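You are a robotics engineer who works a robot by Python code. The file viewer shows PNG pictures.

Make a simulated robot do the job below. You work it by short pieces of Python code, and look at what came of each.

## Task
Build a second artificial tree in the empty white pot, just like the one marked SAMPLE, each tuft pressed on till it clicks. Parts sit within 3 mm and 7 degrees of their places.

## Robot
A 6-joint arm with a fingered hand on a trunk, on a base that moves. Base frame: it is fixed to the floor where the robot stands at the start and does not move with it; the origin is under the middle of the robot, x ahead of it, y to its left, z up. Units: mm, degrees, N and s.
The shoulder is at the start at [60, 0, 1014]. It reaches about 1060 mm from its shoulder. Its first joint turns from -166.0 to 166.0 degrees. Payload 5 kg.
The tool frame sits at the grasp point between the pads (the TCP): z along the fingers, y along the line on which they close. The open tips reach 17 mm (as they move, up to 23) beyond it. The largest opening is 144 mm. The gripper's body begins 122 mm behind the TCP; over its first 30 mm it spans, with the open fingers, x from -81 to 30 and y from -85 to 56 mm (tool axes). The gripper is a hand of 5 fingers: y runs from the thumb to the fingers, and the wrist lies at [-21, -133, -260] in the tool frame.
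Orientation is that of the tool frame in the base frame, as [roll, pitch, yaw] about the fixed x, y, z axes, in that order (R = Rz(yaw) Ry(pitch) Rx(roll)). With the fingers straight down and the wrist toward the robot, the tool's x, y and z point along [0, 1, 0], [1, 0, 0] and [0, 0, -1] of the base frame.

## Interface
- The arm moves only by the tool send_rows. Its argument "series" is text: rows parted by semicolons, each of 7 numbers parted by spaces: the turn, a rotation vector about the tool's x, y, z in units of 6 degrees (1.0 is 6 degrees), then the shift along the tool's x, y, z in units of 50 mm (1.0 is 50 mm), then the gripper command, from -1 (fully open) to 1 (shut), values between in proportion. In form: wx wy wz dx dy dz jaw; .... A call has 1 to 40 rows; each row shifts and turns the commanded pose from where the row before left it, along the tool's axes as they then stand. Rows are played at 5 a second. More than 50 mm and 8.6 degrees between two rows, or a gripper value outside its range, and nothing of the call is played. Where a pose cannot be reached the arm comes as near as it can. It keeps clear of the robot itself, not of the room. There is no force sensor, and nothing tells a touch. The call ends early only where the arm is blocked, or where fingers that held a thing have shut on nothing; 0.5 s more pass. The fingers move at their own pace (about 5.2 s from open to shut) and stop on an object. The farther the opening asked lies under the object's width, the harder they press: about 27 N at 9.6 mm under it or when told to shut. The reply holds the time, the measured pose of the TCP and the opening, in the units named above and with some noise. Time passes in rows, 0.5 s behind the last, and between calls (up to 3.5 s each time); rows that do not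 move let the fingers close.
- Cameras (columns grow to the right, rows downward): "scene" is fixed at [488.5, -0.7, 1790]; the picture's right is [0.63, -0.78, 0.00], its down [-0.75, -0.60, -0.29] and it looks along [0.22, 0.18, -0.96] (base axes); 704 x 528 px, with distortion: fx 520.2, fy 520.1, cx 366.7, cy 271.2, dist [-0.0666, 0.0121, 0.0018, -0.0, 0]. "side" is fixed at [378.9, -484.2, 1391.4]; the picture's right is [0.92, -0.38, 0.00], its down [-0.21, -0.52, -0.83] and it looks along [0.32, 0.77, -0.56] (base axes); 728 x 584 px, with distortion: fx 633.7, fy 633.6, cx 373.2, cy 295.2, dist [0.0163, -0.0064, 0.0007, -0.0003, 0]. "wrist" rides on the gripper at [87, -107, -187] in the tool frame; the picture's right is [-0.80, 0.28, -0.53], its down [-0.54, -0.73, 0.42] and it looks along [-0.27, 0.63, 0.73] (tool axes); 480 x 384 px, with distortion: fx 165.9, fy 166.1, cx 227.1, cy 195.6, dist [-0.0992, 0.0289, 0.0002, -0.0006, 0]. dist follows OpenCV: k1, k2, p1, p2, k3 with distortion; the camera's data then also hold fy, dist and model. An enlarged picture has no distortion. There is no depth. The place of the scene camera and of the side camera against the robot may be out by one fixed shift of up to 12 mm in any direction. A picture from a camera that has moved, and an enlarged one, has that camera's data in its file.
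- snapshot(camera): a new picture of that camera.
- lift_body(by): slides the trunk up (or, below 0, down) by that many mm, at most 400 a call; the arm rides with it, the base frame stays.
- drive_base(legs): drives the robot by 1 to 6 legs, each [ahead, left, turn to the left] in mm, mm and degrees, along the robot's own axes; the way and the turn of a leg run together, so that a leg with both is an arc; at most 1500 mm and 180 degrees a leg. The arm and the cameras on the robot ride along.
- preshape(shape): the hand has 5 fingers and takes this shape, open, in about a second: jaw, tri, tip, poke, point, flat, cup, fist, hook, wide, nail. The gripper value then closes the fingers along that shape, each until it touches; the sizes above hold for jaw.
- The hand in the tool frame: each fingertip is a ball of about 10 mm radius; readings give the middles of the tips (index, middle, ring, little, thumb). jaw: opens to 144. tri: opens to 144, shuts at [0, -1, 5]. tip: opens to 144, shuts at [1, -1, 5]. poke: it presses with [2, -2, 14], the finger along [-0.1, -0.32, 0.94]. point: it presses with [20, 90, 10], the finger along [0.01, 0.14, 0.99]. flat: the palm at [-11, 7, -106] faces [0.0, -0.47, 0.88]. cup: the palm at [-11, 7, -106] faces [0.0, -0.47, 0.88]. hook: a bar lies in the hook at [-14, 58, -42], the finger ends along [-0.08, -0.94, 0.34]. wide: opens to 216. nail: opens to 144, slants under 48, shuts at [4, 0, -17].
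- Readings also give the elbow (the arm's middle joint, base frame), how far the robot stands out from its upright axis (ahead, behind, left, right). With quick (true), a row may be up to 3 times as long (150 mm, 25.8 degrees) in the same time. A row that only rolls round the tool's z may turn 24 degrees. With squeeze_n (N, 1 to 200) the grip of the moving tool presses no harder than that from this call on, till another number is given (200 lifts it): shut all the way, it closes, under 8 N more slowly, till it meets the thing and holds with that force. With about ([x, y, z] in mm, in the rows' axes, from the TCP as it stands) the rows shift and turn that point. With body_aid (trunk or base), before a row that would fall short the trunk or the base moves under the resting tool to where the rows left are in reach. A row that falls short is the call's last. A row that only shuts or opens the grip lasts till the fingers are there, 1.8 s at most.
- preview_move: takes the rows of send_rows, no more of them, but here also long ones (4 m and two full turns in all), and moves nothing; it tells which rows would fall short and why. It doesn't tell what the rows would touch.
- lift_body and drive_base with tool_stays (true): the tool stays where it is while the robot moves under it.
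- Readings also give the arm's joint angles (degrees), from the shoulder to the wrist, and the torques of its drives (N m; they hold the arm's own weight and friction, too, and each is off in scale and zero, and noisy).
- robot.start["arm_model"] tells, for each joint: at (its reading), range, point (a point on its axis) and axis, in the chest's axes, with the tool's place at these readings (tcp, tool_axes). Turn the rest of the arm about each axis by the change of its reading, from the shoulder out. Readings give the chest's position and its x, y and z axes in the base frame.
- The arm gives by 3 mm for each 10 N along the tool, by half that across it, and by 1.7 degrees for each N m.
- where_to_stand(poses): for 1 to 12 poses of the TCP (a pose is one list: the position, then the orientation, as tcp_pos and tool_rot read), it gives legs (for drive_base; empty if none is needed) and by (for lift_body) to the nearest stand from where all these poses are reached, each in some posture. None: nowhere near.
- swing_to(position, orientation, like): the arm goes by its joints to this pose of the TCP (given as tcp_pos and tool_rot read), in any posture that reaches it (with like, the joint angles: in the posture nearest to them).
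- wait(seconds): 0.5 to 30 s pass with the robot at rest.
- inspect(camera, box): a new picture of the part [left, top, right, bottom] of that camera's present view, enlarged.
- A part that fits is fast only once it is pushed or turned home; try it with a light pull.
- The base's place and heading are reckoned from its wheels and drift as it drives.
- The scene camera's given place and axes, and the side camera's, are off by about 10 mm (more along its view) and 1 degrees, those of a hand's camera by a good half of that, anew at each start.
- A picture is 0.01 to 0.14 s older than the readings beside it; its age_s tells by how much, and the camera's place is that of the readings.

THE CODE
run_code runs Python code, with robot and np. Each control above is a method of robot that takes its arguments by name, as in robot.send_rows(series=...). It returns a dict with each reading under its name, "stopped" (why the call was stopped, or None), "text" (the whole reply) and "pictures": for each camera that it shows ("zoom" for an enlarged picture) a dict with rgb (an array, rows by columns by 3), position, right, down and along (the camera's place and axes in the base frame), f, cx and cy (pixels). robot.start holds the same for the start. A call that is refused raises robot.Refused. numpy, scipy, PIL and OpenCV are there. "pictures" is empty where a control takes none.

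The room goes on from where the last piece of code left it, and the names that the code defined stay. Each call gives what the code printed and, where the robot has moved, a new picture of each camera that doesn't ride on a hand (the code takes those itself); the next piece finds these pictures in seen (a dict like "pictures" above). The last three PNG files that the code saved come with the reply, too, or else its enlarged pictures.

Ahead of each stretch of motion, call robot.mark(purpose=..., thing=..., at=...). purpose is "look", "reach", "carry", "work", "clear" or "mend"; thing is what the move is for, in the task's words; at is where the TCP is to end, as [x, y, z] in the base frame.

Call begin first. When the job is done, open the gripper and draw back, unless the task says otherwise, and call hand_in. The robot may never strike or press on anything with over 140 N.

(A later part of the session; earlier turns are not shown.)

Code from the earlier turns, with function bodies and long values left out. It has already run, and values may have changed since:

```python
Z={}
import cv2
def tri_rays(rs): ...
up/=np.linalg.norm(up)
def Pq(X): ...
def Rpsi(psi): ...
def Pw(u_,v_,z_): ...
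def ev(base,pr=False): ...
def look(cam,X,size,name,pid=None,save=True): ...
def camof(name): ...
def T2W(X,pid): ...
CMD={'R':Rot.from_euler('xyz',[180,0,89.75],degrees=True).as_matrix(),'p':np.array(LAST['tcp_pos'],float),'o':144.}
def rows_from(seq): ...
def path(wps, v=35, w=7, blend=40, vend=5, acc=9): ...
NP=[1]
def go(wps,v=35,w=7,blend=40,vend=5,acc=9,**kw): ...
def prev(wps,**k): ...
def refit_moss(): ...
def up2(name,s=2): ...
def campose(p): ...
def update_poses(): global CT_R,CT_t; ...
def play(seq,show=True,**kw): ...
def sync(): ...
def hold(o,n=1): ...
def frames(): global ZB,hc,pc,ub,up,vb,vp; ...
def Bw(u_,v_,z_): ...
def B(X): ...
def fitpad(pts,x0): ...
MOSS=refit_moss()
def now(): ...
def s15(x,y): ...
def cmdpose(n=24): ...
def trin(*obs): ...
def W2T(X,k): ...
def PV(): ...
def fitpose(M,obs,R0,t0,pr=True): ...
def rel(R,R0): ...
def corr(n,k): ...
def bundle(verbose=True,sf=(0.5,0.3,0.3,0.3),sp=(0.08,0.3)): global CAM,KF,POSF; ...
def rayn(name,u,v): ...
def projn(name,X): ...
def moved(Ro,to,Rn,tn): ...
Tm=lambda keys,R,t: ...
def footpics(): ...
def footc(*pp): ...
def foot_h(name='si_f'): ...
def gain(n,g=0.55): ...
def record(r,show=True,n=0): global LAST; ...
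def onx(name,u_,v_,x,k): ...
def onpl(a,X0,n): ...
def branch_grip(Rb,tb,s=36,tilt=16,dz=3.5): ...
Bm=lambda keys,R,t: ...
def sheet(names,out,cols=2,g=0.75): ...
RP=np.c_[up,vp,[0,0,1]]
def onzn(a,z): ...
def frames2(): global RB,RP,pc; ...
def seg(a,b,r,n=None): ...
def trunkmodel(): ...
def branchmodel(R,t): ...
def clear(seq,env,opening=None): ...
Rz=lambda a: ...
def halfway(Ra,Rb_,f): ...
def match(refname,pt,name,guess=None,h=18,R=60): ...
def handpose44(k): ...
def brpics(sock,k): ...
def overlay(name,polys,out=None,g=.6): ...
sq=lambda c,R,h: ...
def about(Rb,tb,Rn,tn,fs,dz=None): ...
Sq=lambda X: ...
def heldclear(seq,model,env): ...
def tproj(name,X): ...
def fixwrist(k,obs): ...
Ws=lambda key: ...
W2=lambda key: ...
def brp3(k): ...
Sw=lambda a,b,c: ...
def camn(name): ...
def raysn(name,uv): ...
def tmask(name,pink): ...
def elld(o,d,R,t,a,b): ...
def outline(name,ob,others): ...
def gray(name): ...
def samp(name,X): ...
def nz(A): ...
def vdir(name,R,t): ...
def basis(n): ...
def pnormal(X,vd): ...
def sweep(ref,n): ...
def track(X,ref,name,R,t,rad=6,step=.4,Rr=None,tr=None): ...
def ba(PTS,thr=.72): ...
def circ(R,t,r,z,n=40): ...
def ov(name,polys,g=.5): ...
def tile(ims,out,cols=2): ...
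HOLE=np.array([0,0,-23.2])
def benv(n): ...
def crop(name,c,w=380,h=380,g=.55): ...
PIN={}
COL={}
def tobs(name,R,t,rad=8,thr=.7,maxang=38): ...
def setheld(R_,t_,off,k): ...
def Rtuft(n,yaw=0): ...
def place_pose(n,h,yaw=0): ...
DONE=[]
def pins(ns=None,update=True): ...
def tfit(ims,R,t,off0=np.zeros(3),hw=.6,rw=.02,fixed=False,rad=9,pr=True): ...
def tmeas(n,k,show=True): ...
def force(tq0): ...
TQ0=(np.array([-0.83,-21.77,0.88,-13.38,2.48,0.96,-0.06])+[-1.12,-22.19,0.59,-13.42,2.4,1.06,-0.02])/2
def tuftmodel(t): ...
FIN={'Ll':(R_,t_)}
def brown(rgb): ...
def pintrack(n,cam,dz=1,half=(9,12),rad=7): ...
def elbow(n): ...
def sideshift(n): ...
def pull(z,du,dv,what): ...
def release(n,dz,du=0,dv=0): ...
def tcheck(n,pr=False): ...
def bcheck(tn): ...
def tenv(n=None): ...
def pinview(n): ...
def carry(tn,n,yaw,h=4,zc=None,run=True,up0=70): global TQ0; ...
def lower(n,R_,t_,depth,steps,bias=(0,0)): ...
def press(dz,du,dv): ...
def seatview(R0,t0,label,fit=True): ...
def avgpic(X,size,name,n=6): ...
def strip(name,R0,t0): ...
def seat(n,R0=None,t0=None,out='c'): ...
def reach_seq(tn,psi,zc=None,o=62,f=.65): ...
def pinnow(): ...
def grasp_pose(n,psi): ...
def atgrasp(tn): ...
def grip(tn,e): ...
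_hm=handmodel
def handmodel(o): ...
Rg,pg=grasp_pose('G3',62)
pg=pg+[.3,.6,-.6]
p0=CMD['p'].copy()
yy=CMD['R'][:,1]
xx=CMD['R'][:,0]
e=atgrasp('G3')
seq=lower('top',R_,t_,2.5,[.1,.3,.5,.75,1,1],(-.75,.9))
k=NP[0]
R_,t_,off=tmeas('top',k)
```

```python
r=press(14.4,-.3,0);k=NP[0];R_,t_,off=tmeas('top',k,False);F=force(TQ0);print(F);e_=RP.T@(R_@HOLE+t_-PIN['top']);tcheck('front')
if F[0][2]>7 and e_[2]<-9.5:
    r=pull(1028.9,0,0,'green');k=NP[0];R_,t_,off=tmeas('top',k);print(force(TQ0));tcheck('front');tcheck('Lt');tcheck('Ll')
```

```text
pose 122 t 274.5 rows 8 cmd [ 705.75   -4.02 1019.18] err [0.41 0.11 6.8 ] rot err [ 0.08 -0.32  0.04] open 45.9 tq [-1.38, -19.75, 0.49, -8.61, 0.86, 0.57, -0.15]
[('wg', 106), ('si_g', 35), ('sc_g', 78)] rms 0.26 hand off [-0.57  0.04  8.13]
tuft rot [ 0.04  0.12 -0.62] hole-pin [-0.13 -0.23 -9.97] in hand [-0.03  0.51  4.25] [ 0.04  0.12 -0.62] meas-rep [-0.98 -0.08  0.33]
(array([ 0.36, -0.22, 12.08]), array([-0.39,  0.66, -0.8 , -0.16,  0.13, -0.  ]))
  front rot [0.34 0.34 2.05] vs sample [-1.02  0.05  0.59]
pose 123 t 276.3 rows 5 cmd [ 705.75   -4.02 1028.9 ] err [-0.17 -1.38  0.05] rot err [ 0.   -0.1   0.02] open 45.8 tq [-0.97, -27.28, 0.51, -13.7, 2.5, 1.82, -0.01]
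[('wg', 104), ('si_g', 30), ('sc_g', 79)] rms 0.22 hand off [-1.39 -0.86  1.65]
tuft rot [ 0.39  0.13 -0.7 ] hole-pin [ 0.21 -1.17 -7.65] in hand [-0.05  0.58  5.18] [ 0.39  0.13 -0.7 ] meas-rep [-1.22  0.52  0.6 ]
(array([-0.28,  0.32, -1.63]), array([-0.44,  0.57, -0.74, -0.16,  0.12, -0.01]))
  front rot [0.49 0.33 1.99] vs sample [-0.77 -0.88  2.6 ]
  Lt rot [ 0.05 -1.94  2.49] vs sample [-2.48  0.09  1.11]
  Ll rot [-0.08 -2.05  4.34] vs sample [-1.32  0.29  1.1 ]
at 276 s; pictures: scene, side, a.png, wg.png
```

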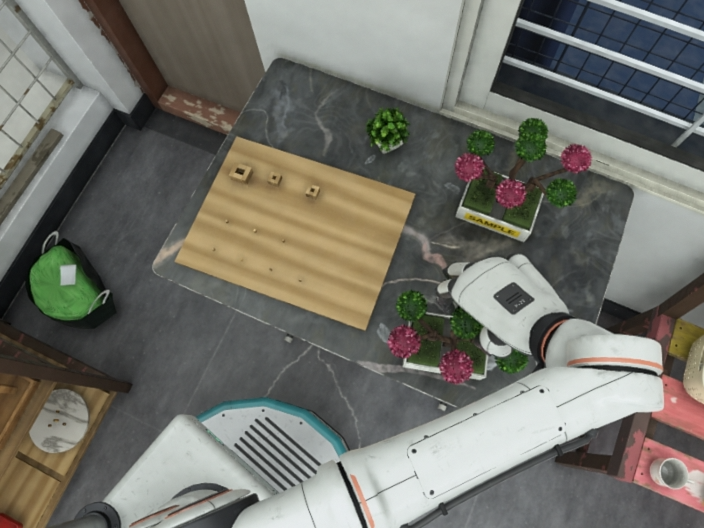

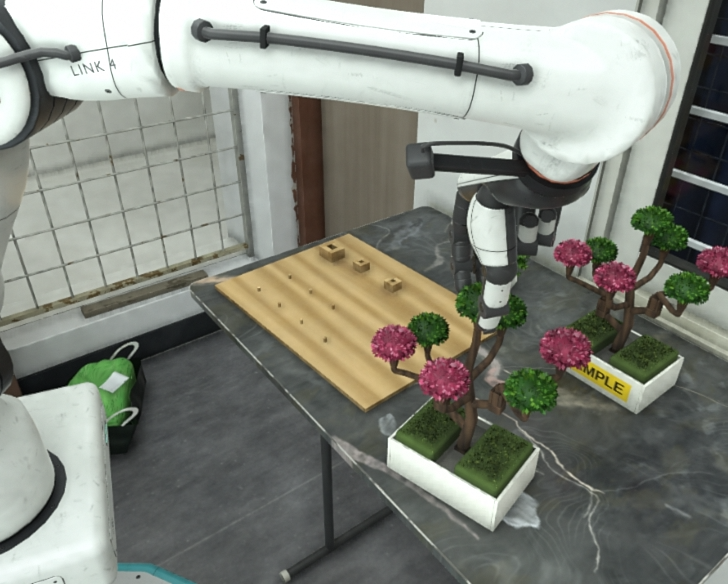

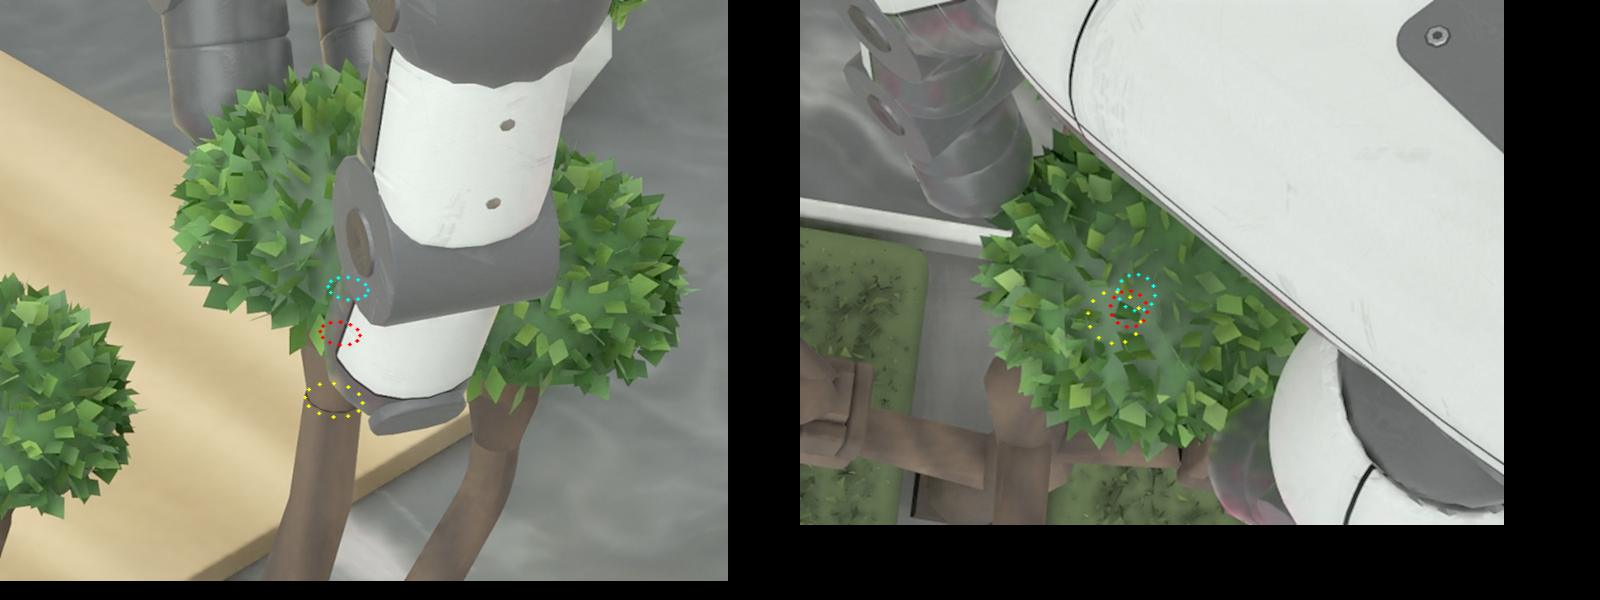

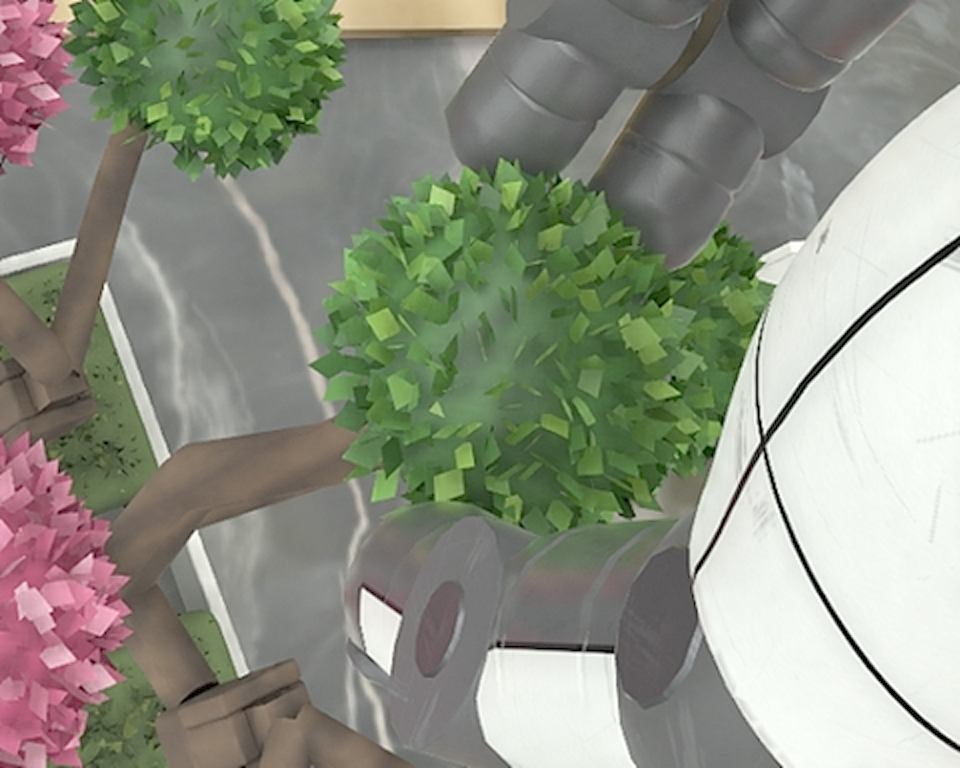

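```python
release('top',3.4,0,.3)
p0=CMD['p'].copy();pe=np.array([610,230,1110.])
seq=path([(p0+[0,0,70],None,62),(pe,Rpsi(40),80)],blend=45,vend=4,acc=8)
a=[c[0] for c in clear(seq,tenv())];pv=robot.preview_move(series=rows_from(seq))['text'];print(a,pv[:22]);assert min(a[1:])>3 and pv.startswith('every row')
robot.mark(purpose='clear',thing='finished tree',at=list(pe))
r=play(seq)
for n in DONE: tcheck(n)
look('side',Pw(0,0,100),360,'si_t',save=False);look('side',Sw(0,0,100),360,'si_u',save=False);look('scene',Pw(0,0,100),330,'sc_t',save=False);look('scene',Sw(0,0,100),330,'sc_u',save=False)
sheet(['si_t','si_u','sc_t','sc_u'],'a')
ims=[]
for n in DONE: avgpic(FIN[n][1]+[0,0,-28],45,'si_v',3);ims.append(strip('si_v',*FIN[n]))
tile(ims,'b',4)
```

```text
pose 124 t 278.2 rows 3 cmd [ 706.02   -3.87 1025.5 ] err [-1.45 -1.14  0.31] rot err [ 0.06 -0.03  0.02] open 62.0 tq [-1.11, -26.77, 0.53, -12.84, 2.48, 1.67, 0.01]
[('wg', 103), ('si_g', 30), ('sc_g', 86)] rms 0.23 hand off [-1.35 -0.73  2.04]
tuft rot [ 0.29  0.24 -0.51] hole-pin [ 0.41  0.04 -9.85] in hand [-0.88  0.99  4.39] [ 0.29  0.24 -0.51] meas-rep [0.1  0.41 0.73]
[6, 12, 29, 46, 50, 62, 85, 114, 142, 158, 173, 183, 188] every row is in reach

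pose 125 t 281.9 rows 13 cmd [ 610.  230. 1110.] err [-0.58 -0.13 -0.89] rot err [-0.02  0.16  0.25] open 79.1 tq [-1.44, -12.75, 0.48, -14.62, 1.79, -0.7, -0.06]
  Ll rot [-0.2  -1.96  4.49] vs sample [-1.27  1.06 -1.18]
  Lt rot [-0.16 -1.92  2.6 ] vs sample [-2.24  0.96 -1.  ]
  Rl rot [ 0.56  2.39 -0.73] vs sample [ 1.54 -0.39 -0.95]
  Rt rot [0.41 2.36 0.63] vs sample [ 2.68 -0.45 -1.09]
  back rot [-0.13 -0.19  0.27] vs sample [0.82 0.17 0.28]
  front rot [0.26 0.34 2.05] vs sample [-0.42  0.24  0.47]
  top rot [ 0.    0.17 -0.48] vs sample [0.17 0.25 0.37]
cell 800 600
at 282 s; pictures: scene, side, wg.png, a.png, b.png
```

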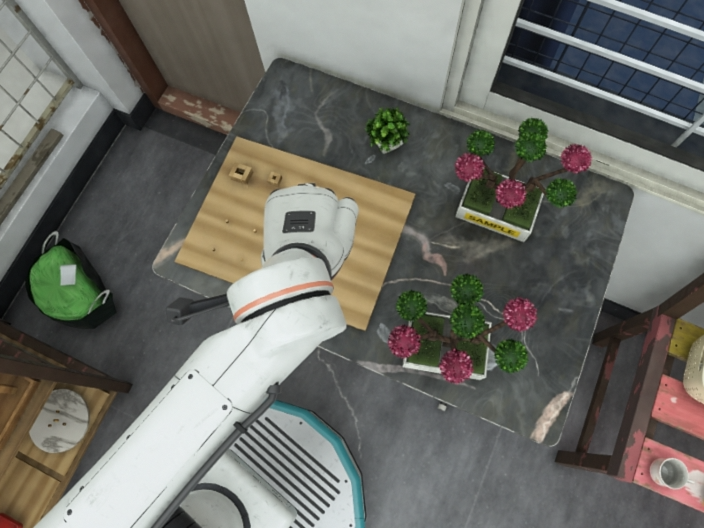

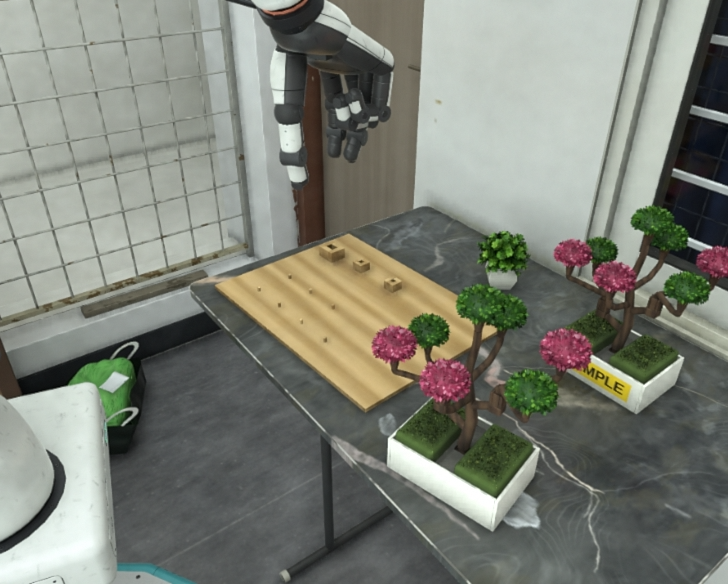

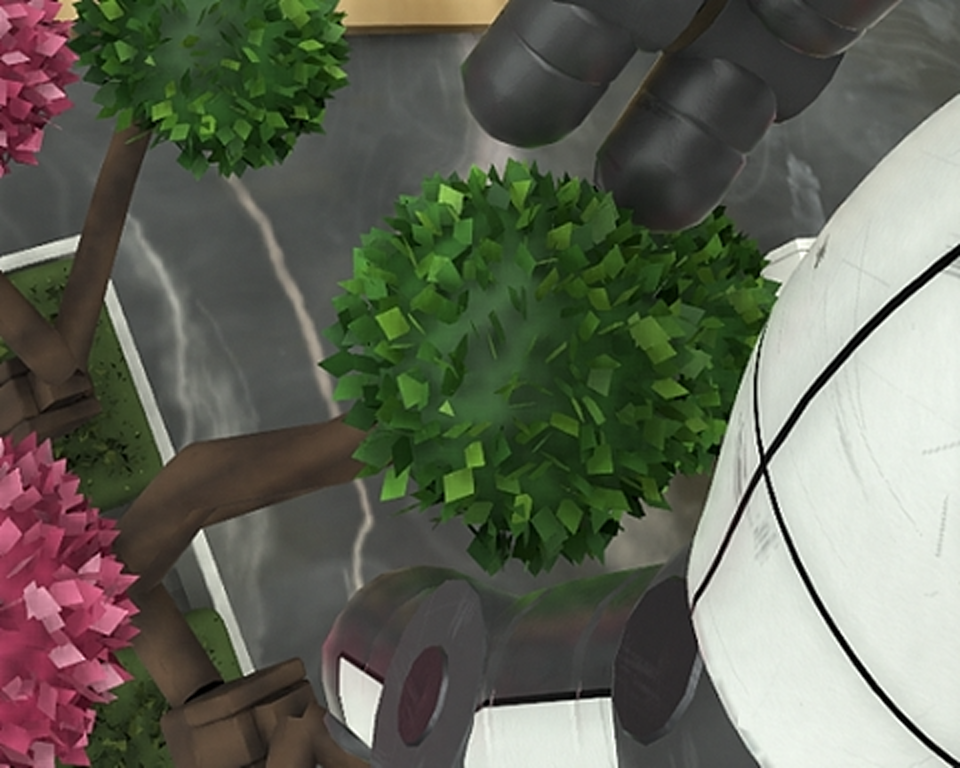

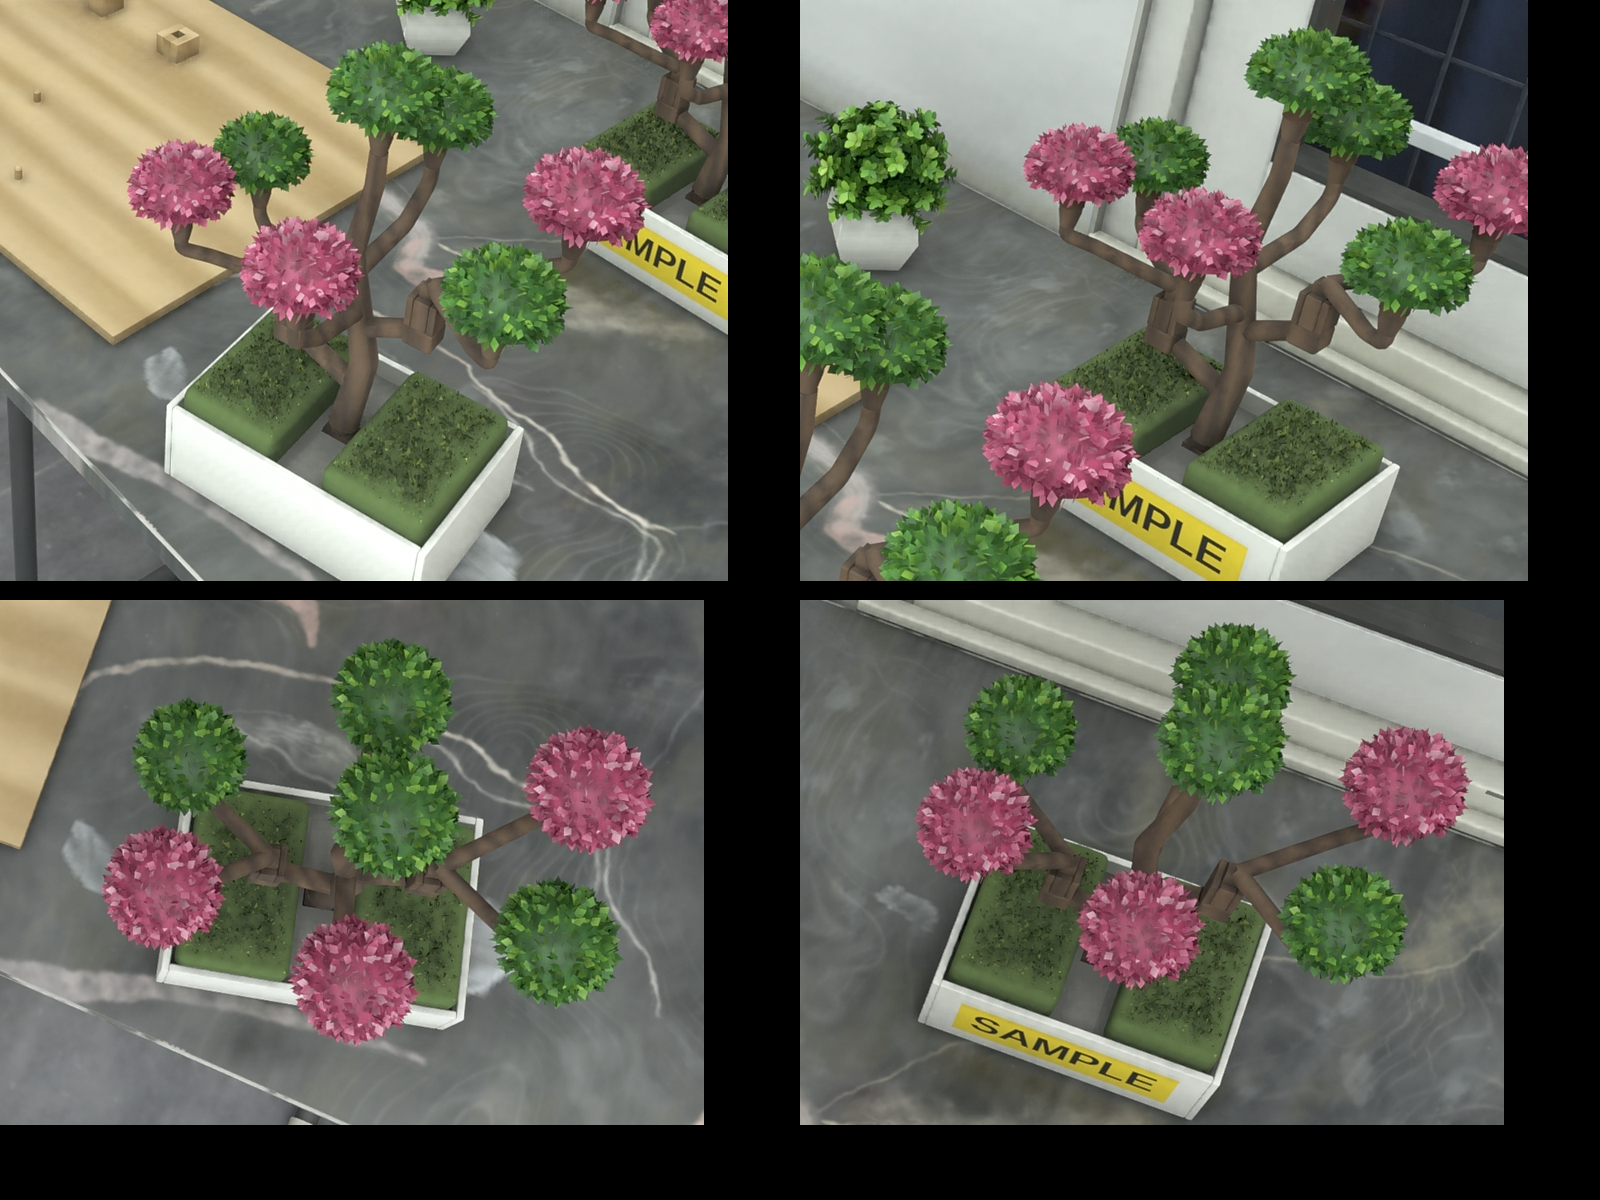

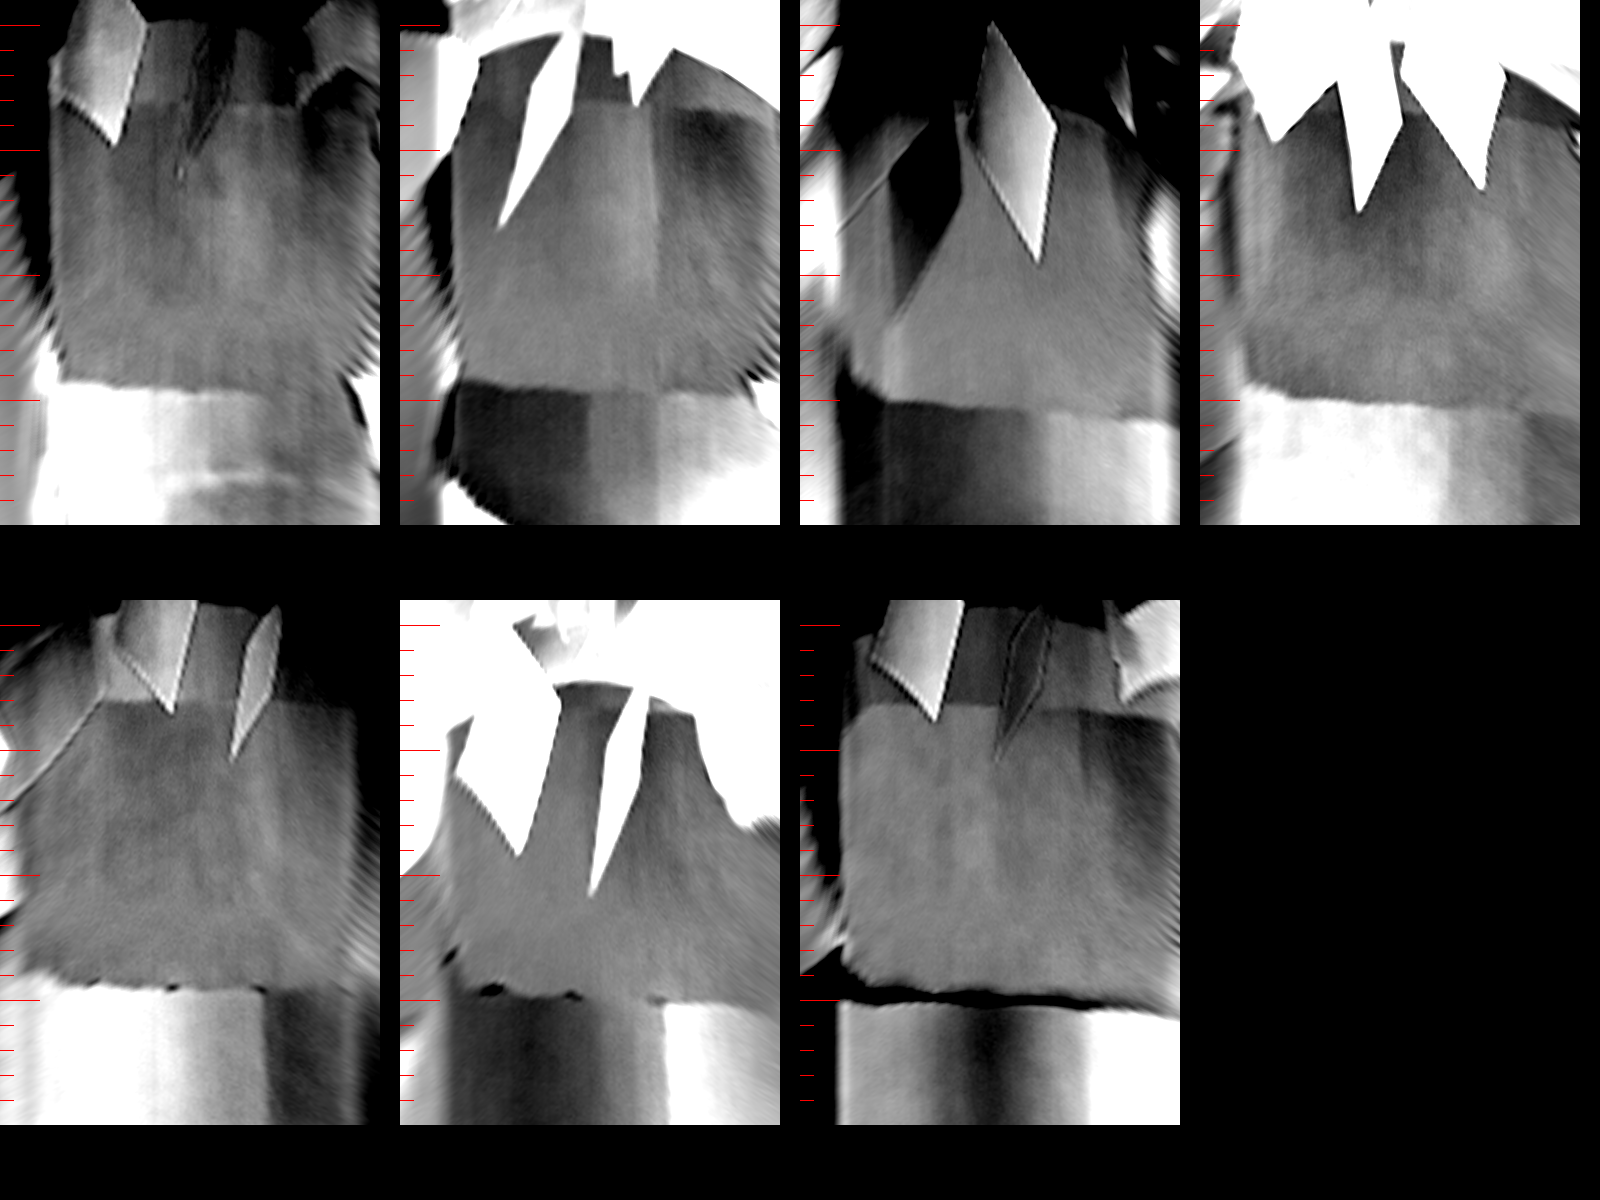

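```python
def ortho(F,z,name):
    look('scene',F(0,0,z),210,name,save=False);gu,gv=np.meshgrid(np.arange(-90,90,.2),np.arange(60,-60,-.2));X=F(0,0,z)+gu[...,None]*(F(1,0,0)-F(0,0,0))+gv[...,None]*(F(0,1,0)-F(0,0,0))
    uv=projn(name,X.reshape(-1,3)).reshape(*gu.shape,2).astype(np.float32);return (255*(cv2.remap(Z[name]['rgb'],uv[...,0],uv[...,1],cv2.INTER_CUBIC)/255.)**.55).astype(np.uint8)
A=[ortho(Pw,z,'sc_o') for z in(14,20)];Bq=[ortho(Sw,z,'sc_o') for z in(14,20)]
tile([A[1],Bq[1]],'a',1)
look('side',Pw(45,0,10),150,'si_t',save=False);look('side',Sw(45,0,10),150,'si_u',save=False);look('side',Pw(-45,0,10),150,'si_v',save=False);look('side',Sw(-45,0,10),150,'si_k',save=False);sheet(['si_t','si_u','si_v','si_k'],'b',2,.6)
```

```text
cell 800 600
at 282 s; pictures: a.png, b.png
```

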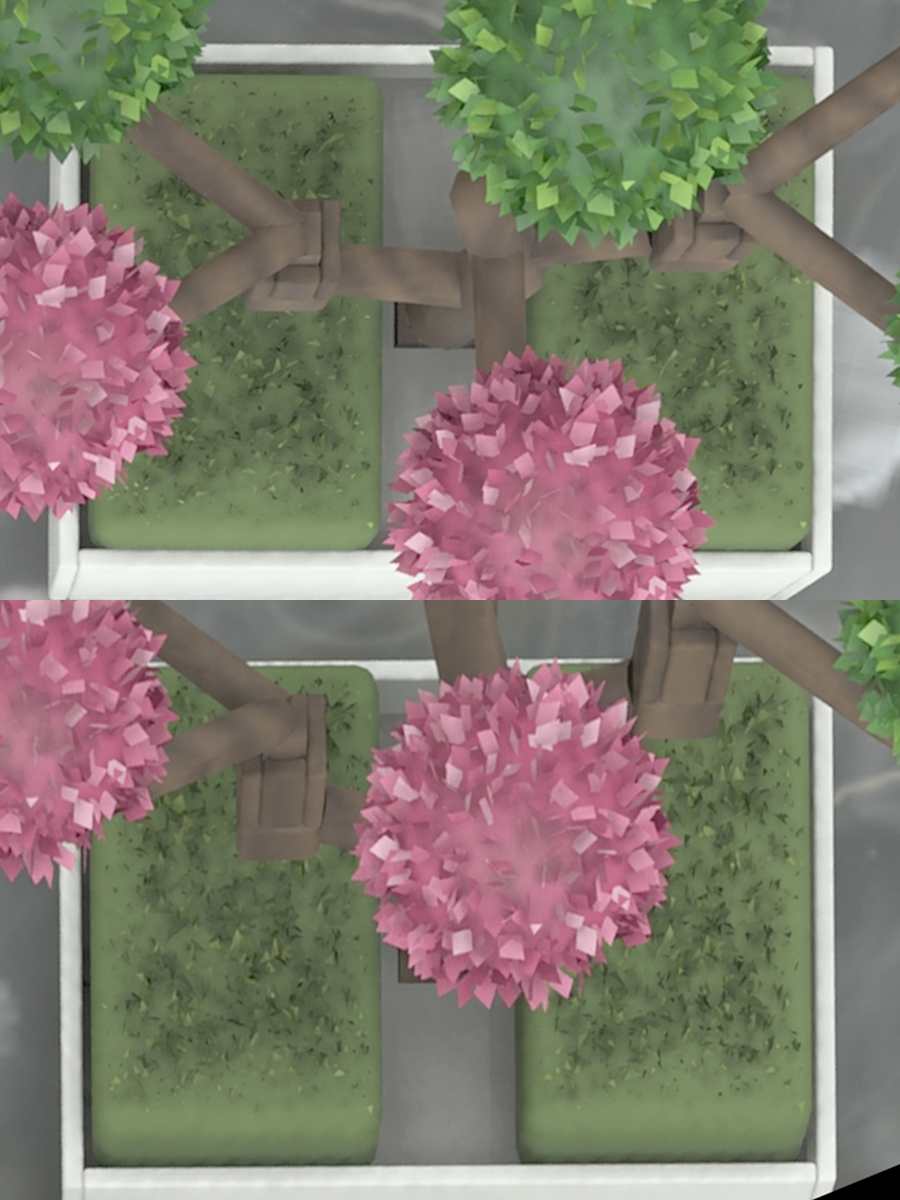

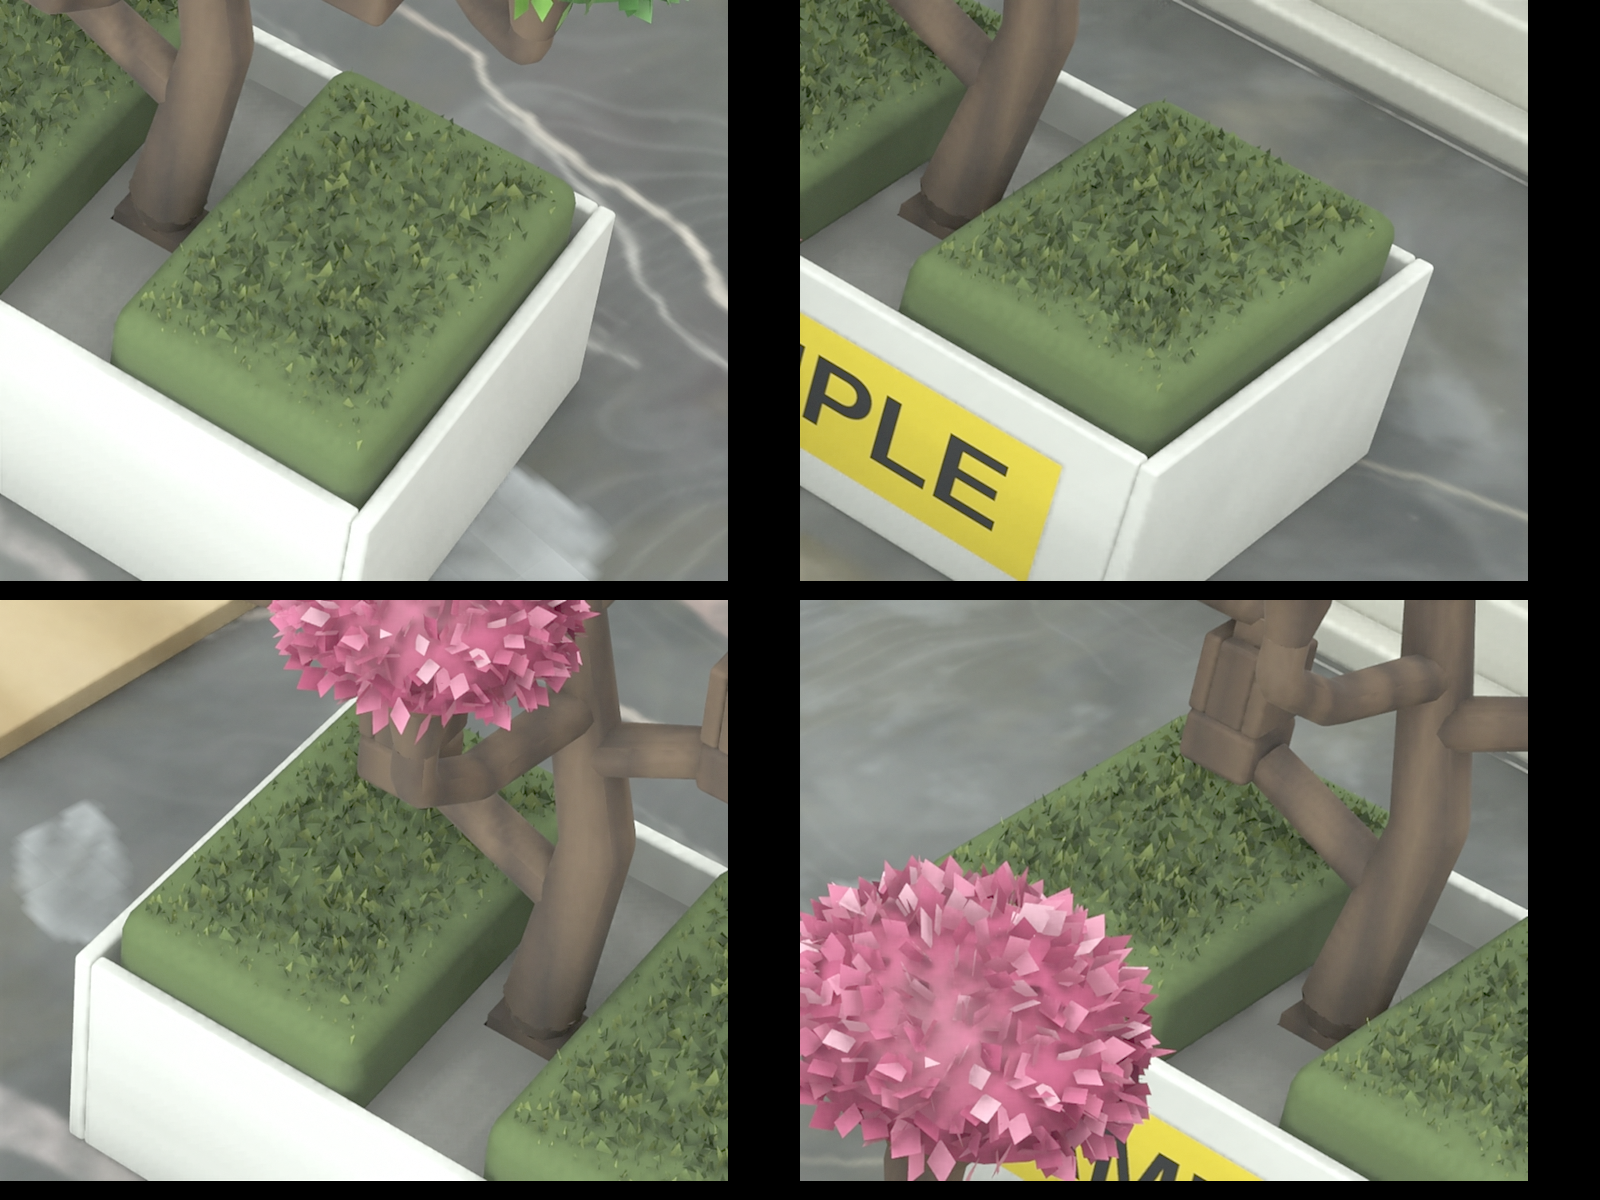

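```python
oc=camn('sc_o')[1]
def oray(F,x,y): X=F(-90+x*.2,60-y*.2,20);return oc,(X-oc)/np.linalg.norm(X-oc)
for lab,F,Q_,o_,s_ in[('mine R leaf',Pw,Pq,(803,524),('si_t',359,445)),('mine L leaf',Pw,Pq,(370,525),('si_v',351,440)),('sample R leaf',Sw,Sq,(796,507),('si_u',358,385)),('mine rim',Pw,Pq,(815,560),('si_t',358,511)),('sample rim',Sw,Sq,(816,570),('si_u',347,457))]:
    X,e_=tri_rays([oray(F,*o_),rayn(*s_)]);print(lab,Q_(X),round(e_,2))
ims=[]
for F,tag in((Pw,'m'),(Sw,'s')):
    look('scene',F(68,-44,18),50,'sc_z'+tag,save=False);look('side',F(68,-44,18),50,'si_z'+tag,save=False)
sheet(['sc_zm','si_zm','sc_zs','si_zs'],'a',2,.55);print(MOSS)
```

```text
mine R leaf [ 69.77 -45.4   23.85] 0.2
mine L leaf [-16.45 -45.56  23.65] 0.17
sample R leaf [ 68.96 -42.78  23.29] 0.68
mine rim [ 74.17 -51.22  13.64] 0.19
sample rim [ 74.43 -50.26  12.48] 0.2
cell 800 600
[670.79 227.71  16.43 817.41 291.83  47.93  93.89  57.69  24.8    5.91]
at 282 s; pictures: a.png
```

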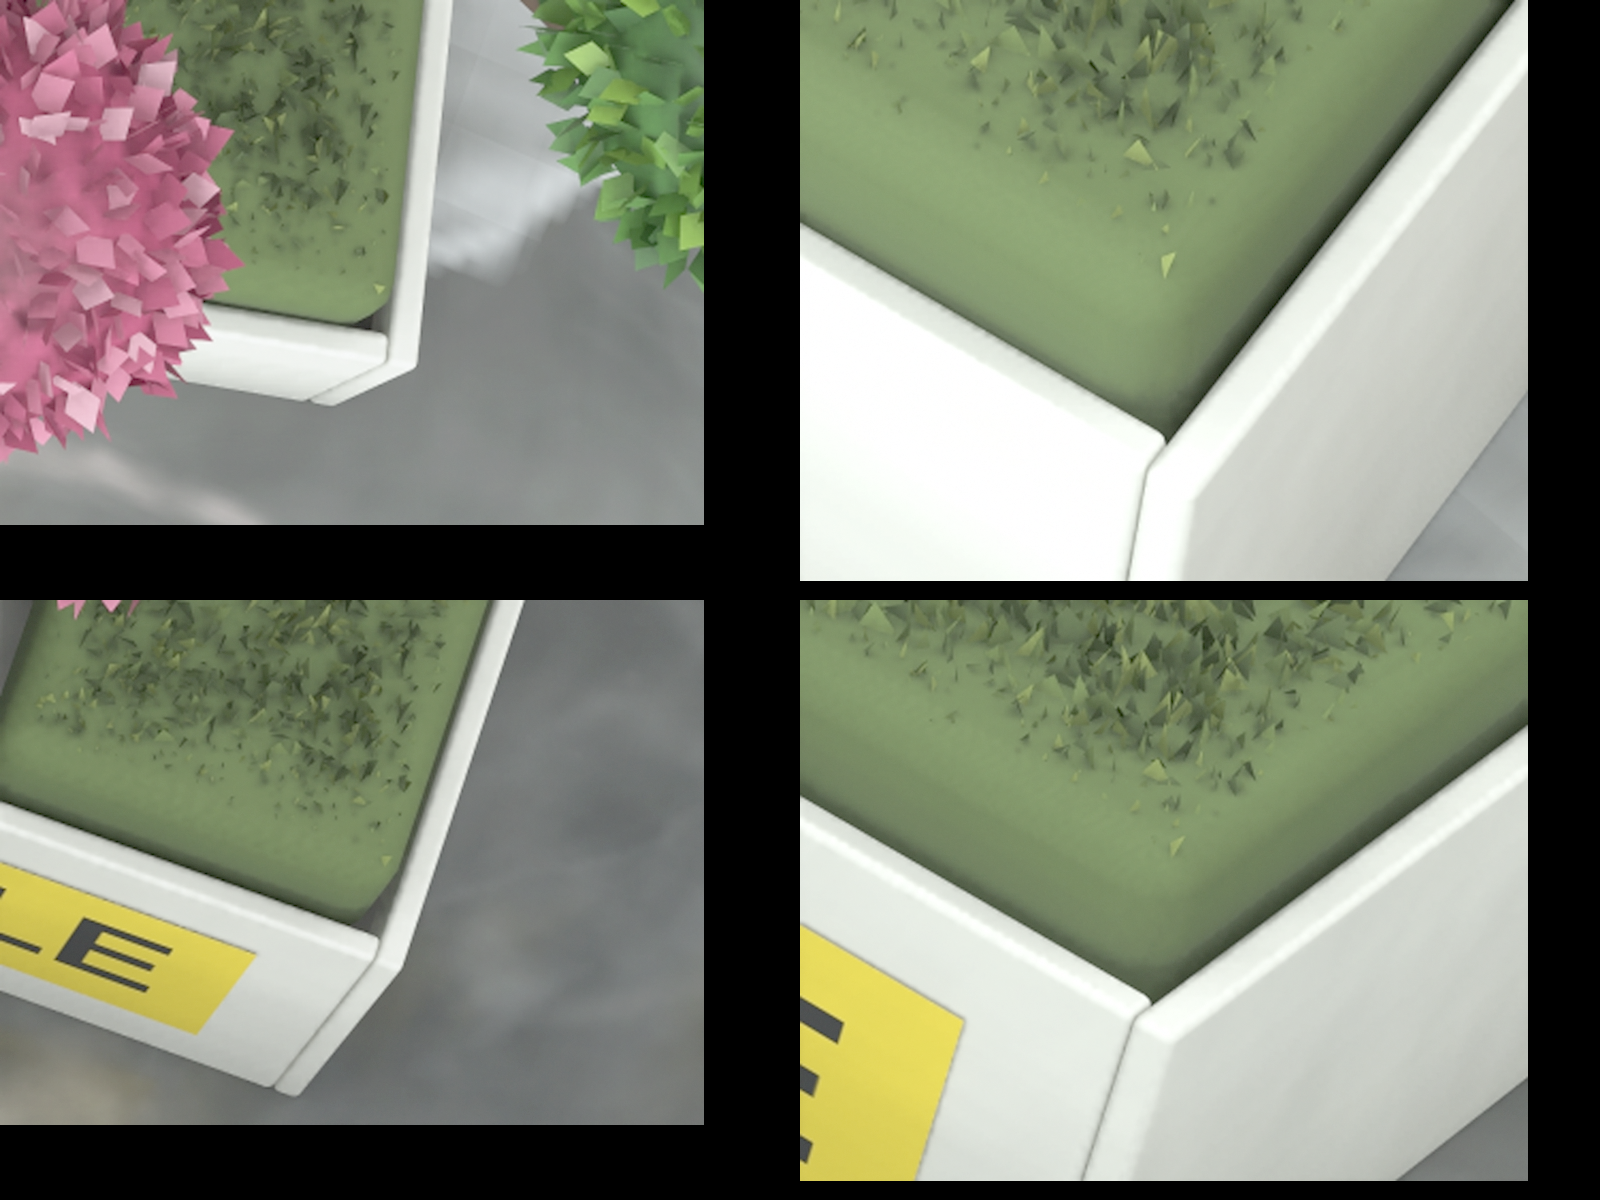

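```python
lm=trin(('sc_zm',379,289),('si_zm',367,263));cm=trin(('sc_zm',389,336),('si_zm',367,438));ls=trin(('sc_zs',386,260),('si_zs',377,244));cs=trin(('sc_zs',381,338),('si_zs',352,400))
print(Pq(lm[0]),Pq(cm[0]),Sq(ls[0]),Sq(cs[0]),[round(a[1],2) for a in(lm,cm,ls,cs)])
print('pad offset',(Pq(lm[0])-Pq(cm[0]))-(Sq(ls[0])-Sq(cs[0])))
# whole-pad texture shift, top plane
A=ortho(Pw,25.5,'sc_o');Bq=ortho(Sw,25.3,'sc_o')
for lab,(x,y) in{'L front':(280,420),'R front':(745,400),'R mid':(735,320)}.items():
    g=lambda a:(lambda b:cv2.GaussianBlur(b,(0,0),1.5)-cv2.GaussianBlur(b,(0,0),10))(a[...,1].astype(np.float32))
    M=cv2.matchTemplate(g(A)[y-65:y+65,x-60:x+60],g(Bq)[y-40:y+40,x-35:x+35],cv2.TM_CCOEFF_NORMED);j,i=np.unravel_index(M.argmax(),M.shape);print(lab,(i-25)*.2,-(j-25)*.2,M.max().round(2))
```

```text
[ 69.74 -45.45  24.09] [ 73.81 -49.63  12.16] [ 69.76 -42.93  23.75] [ 74.29 -48.54  11.62] [np.float64(0.13), np.float64(0.36), np.float64(0.2), np.float64(0.55)]
pad offset [ 0.46 -1.43 -0.2 ]
L front 0.2 -1.6 0.72
R front 0.6000000000000001 -2.2 0.84
R mid 0.8 -2.0 0.76
at 282 s; pictures: 1388_zoom.png, 1389_zoom.png
```

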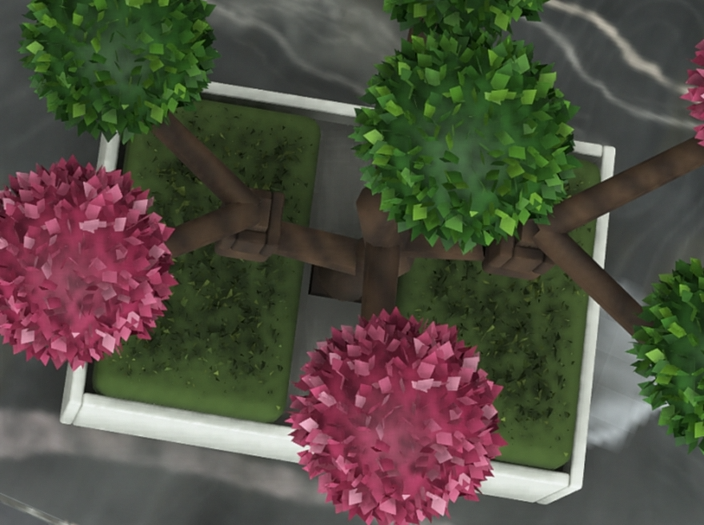

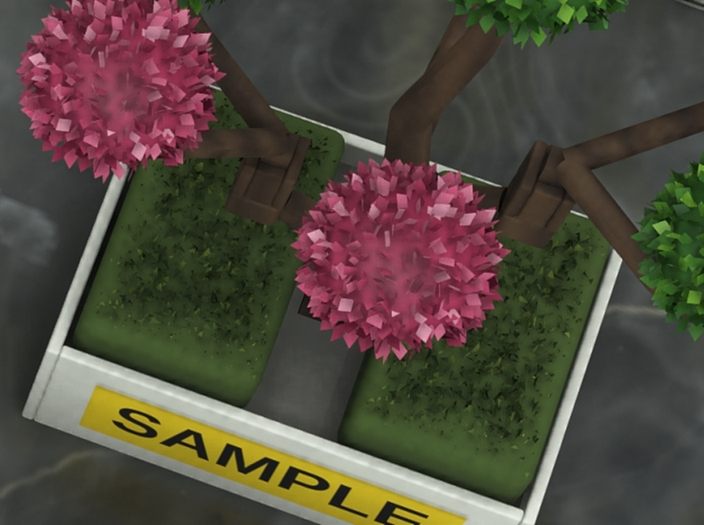

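Request:
hand_in()

```text
Handed in.
```

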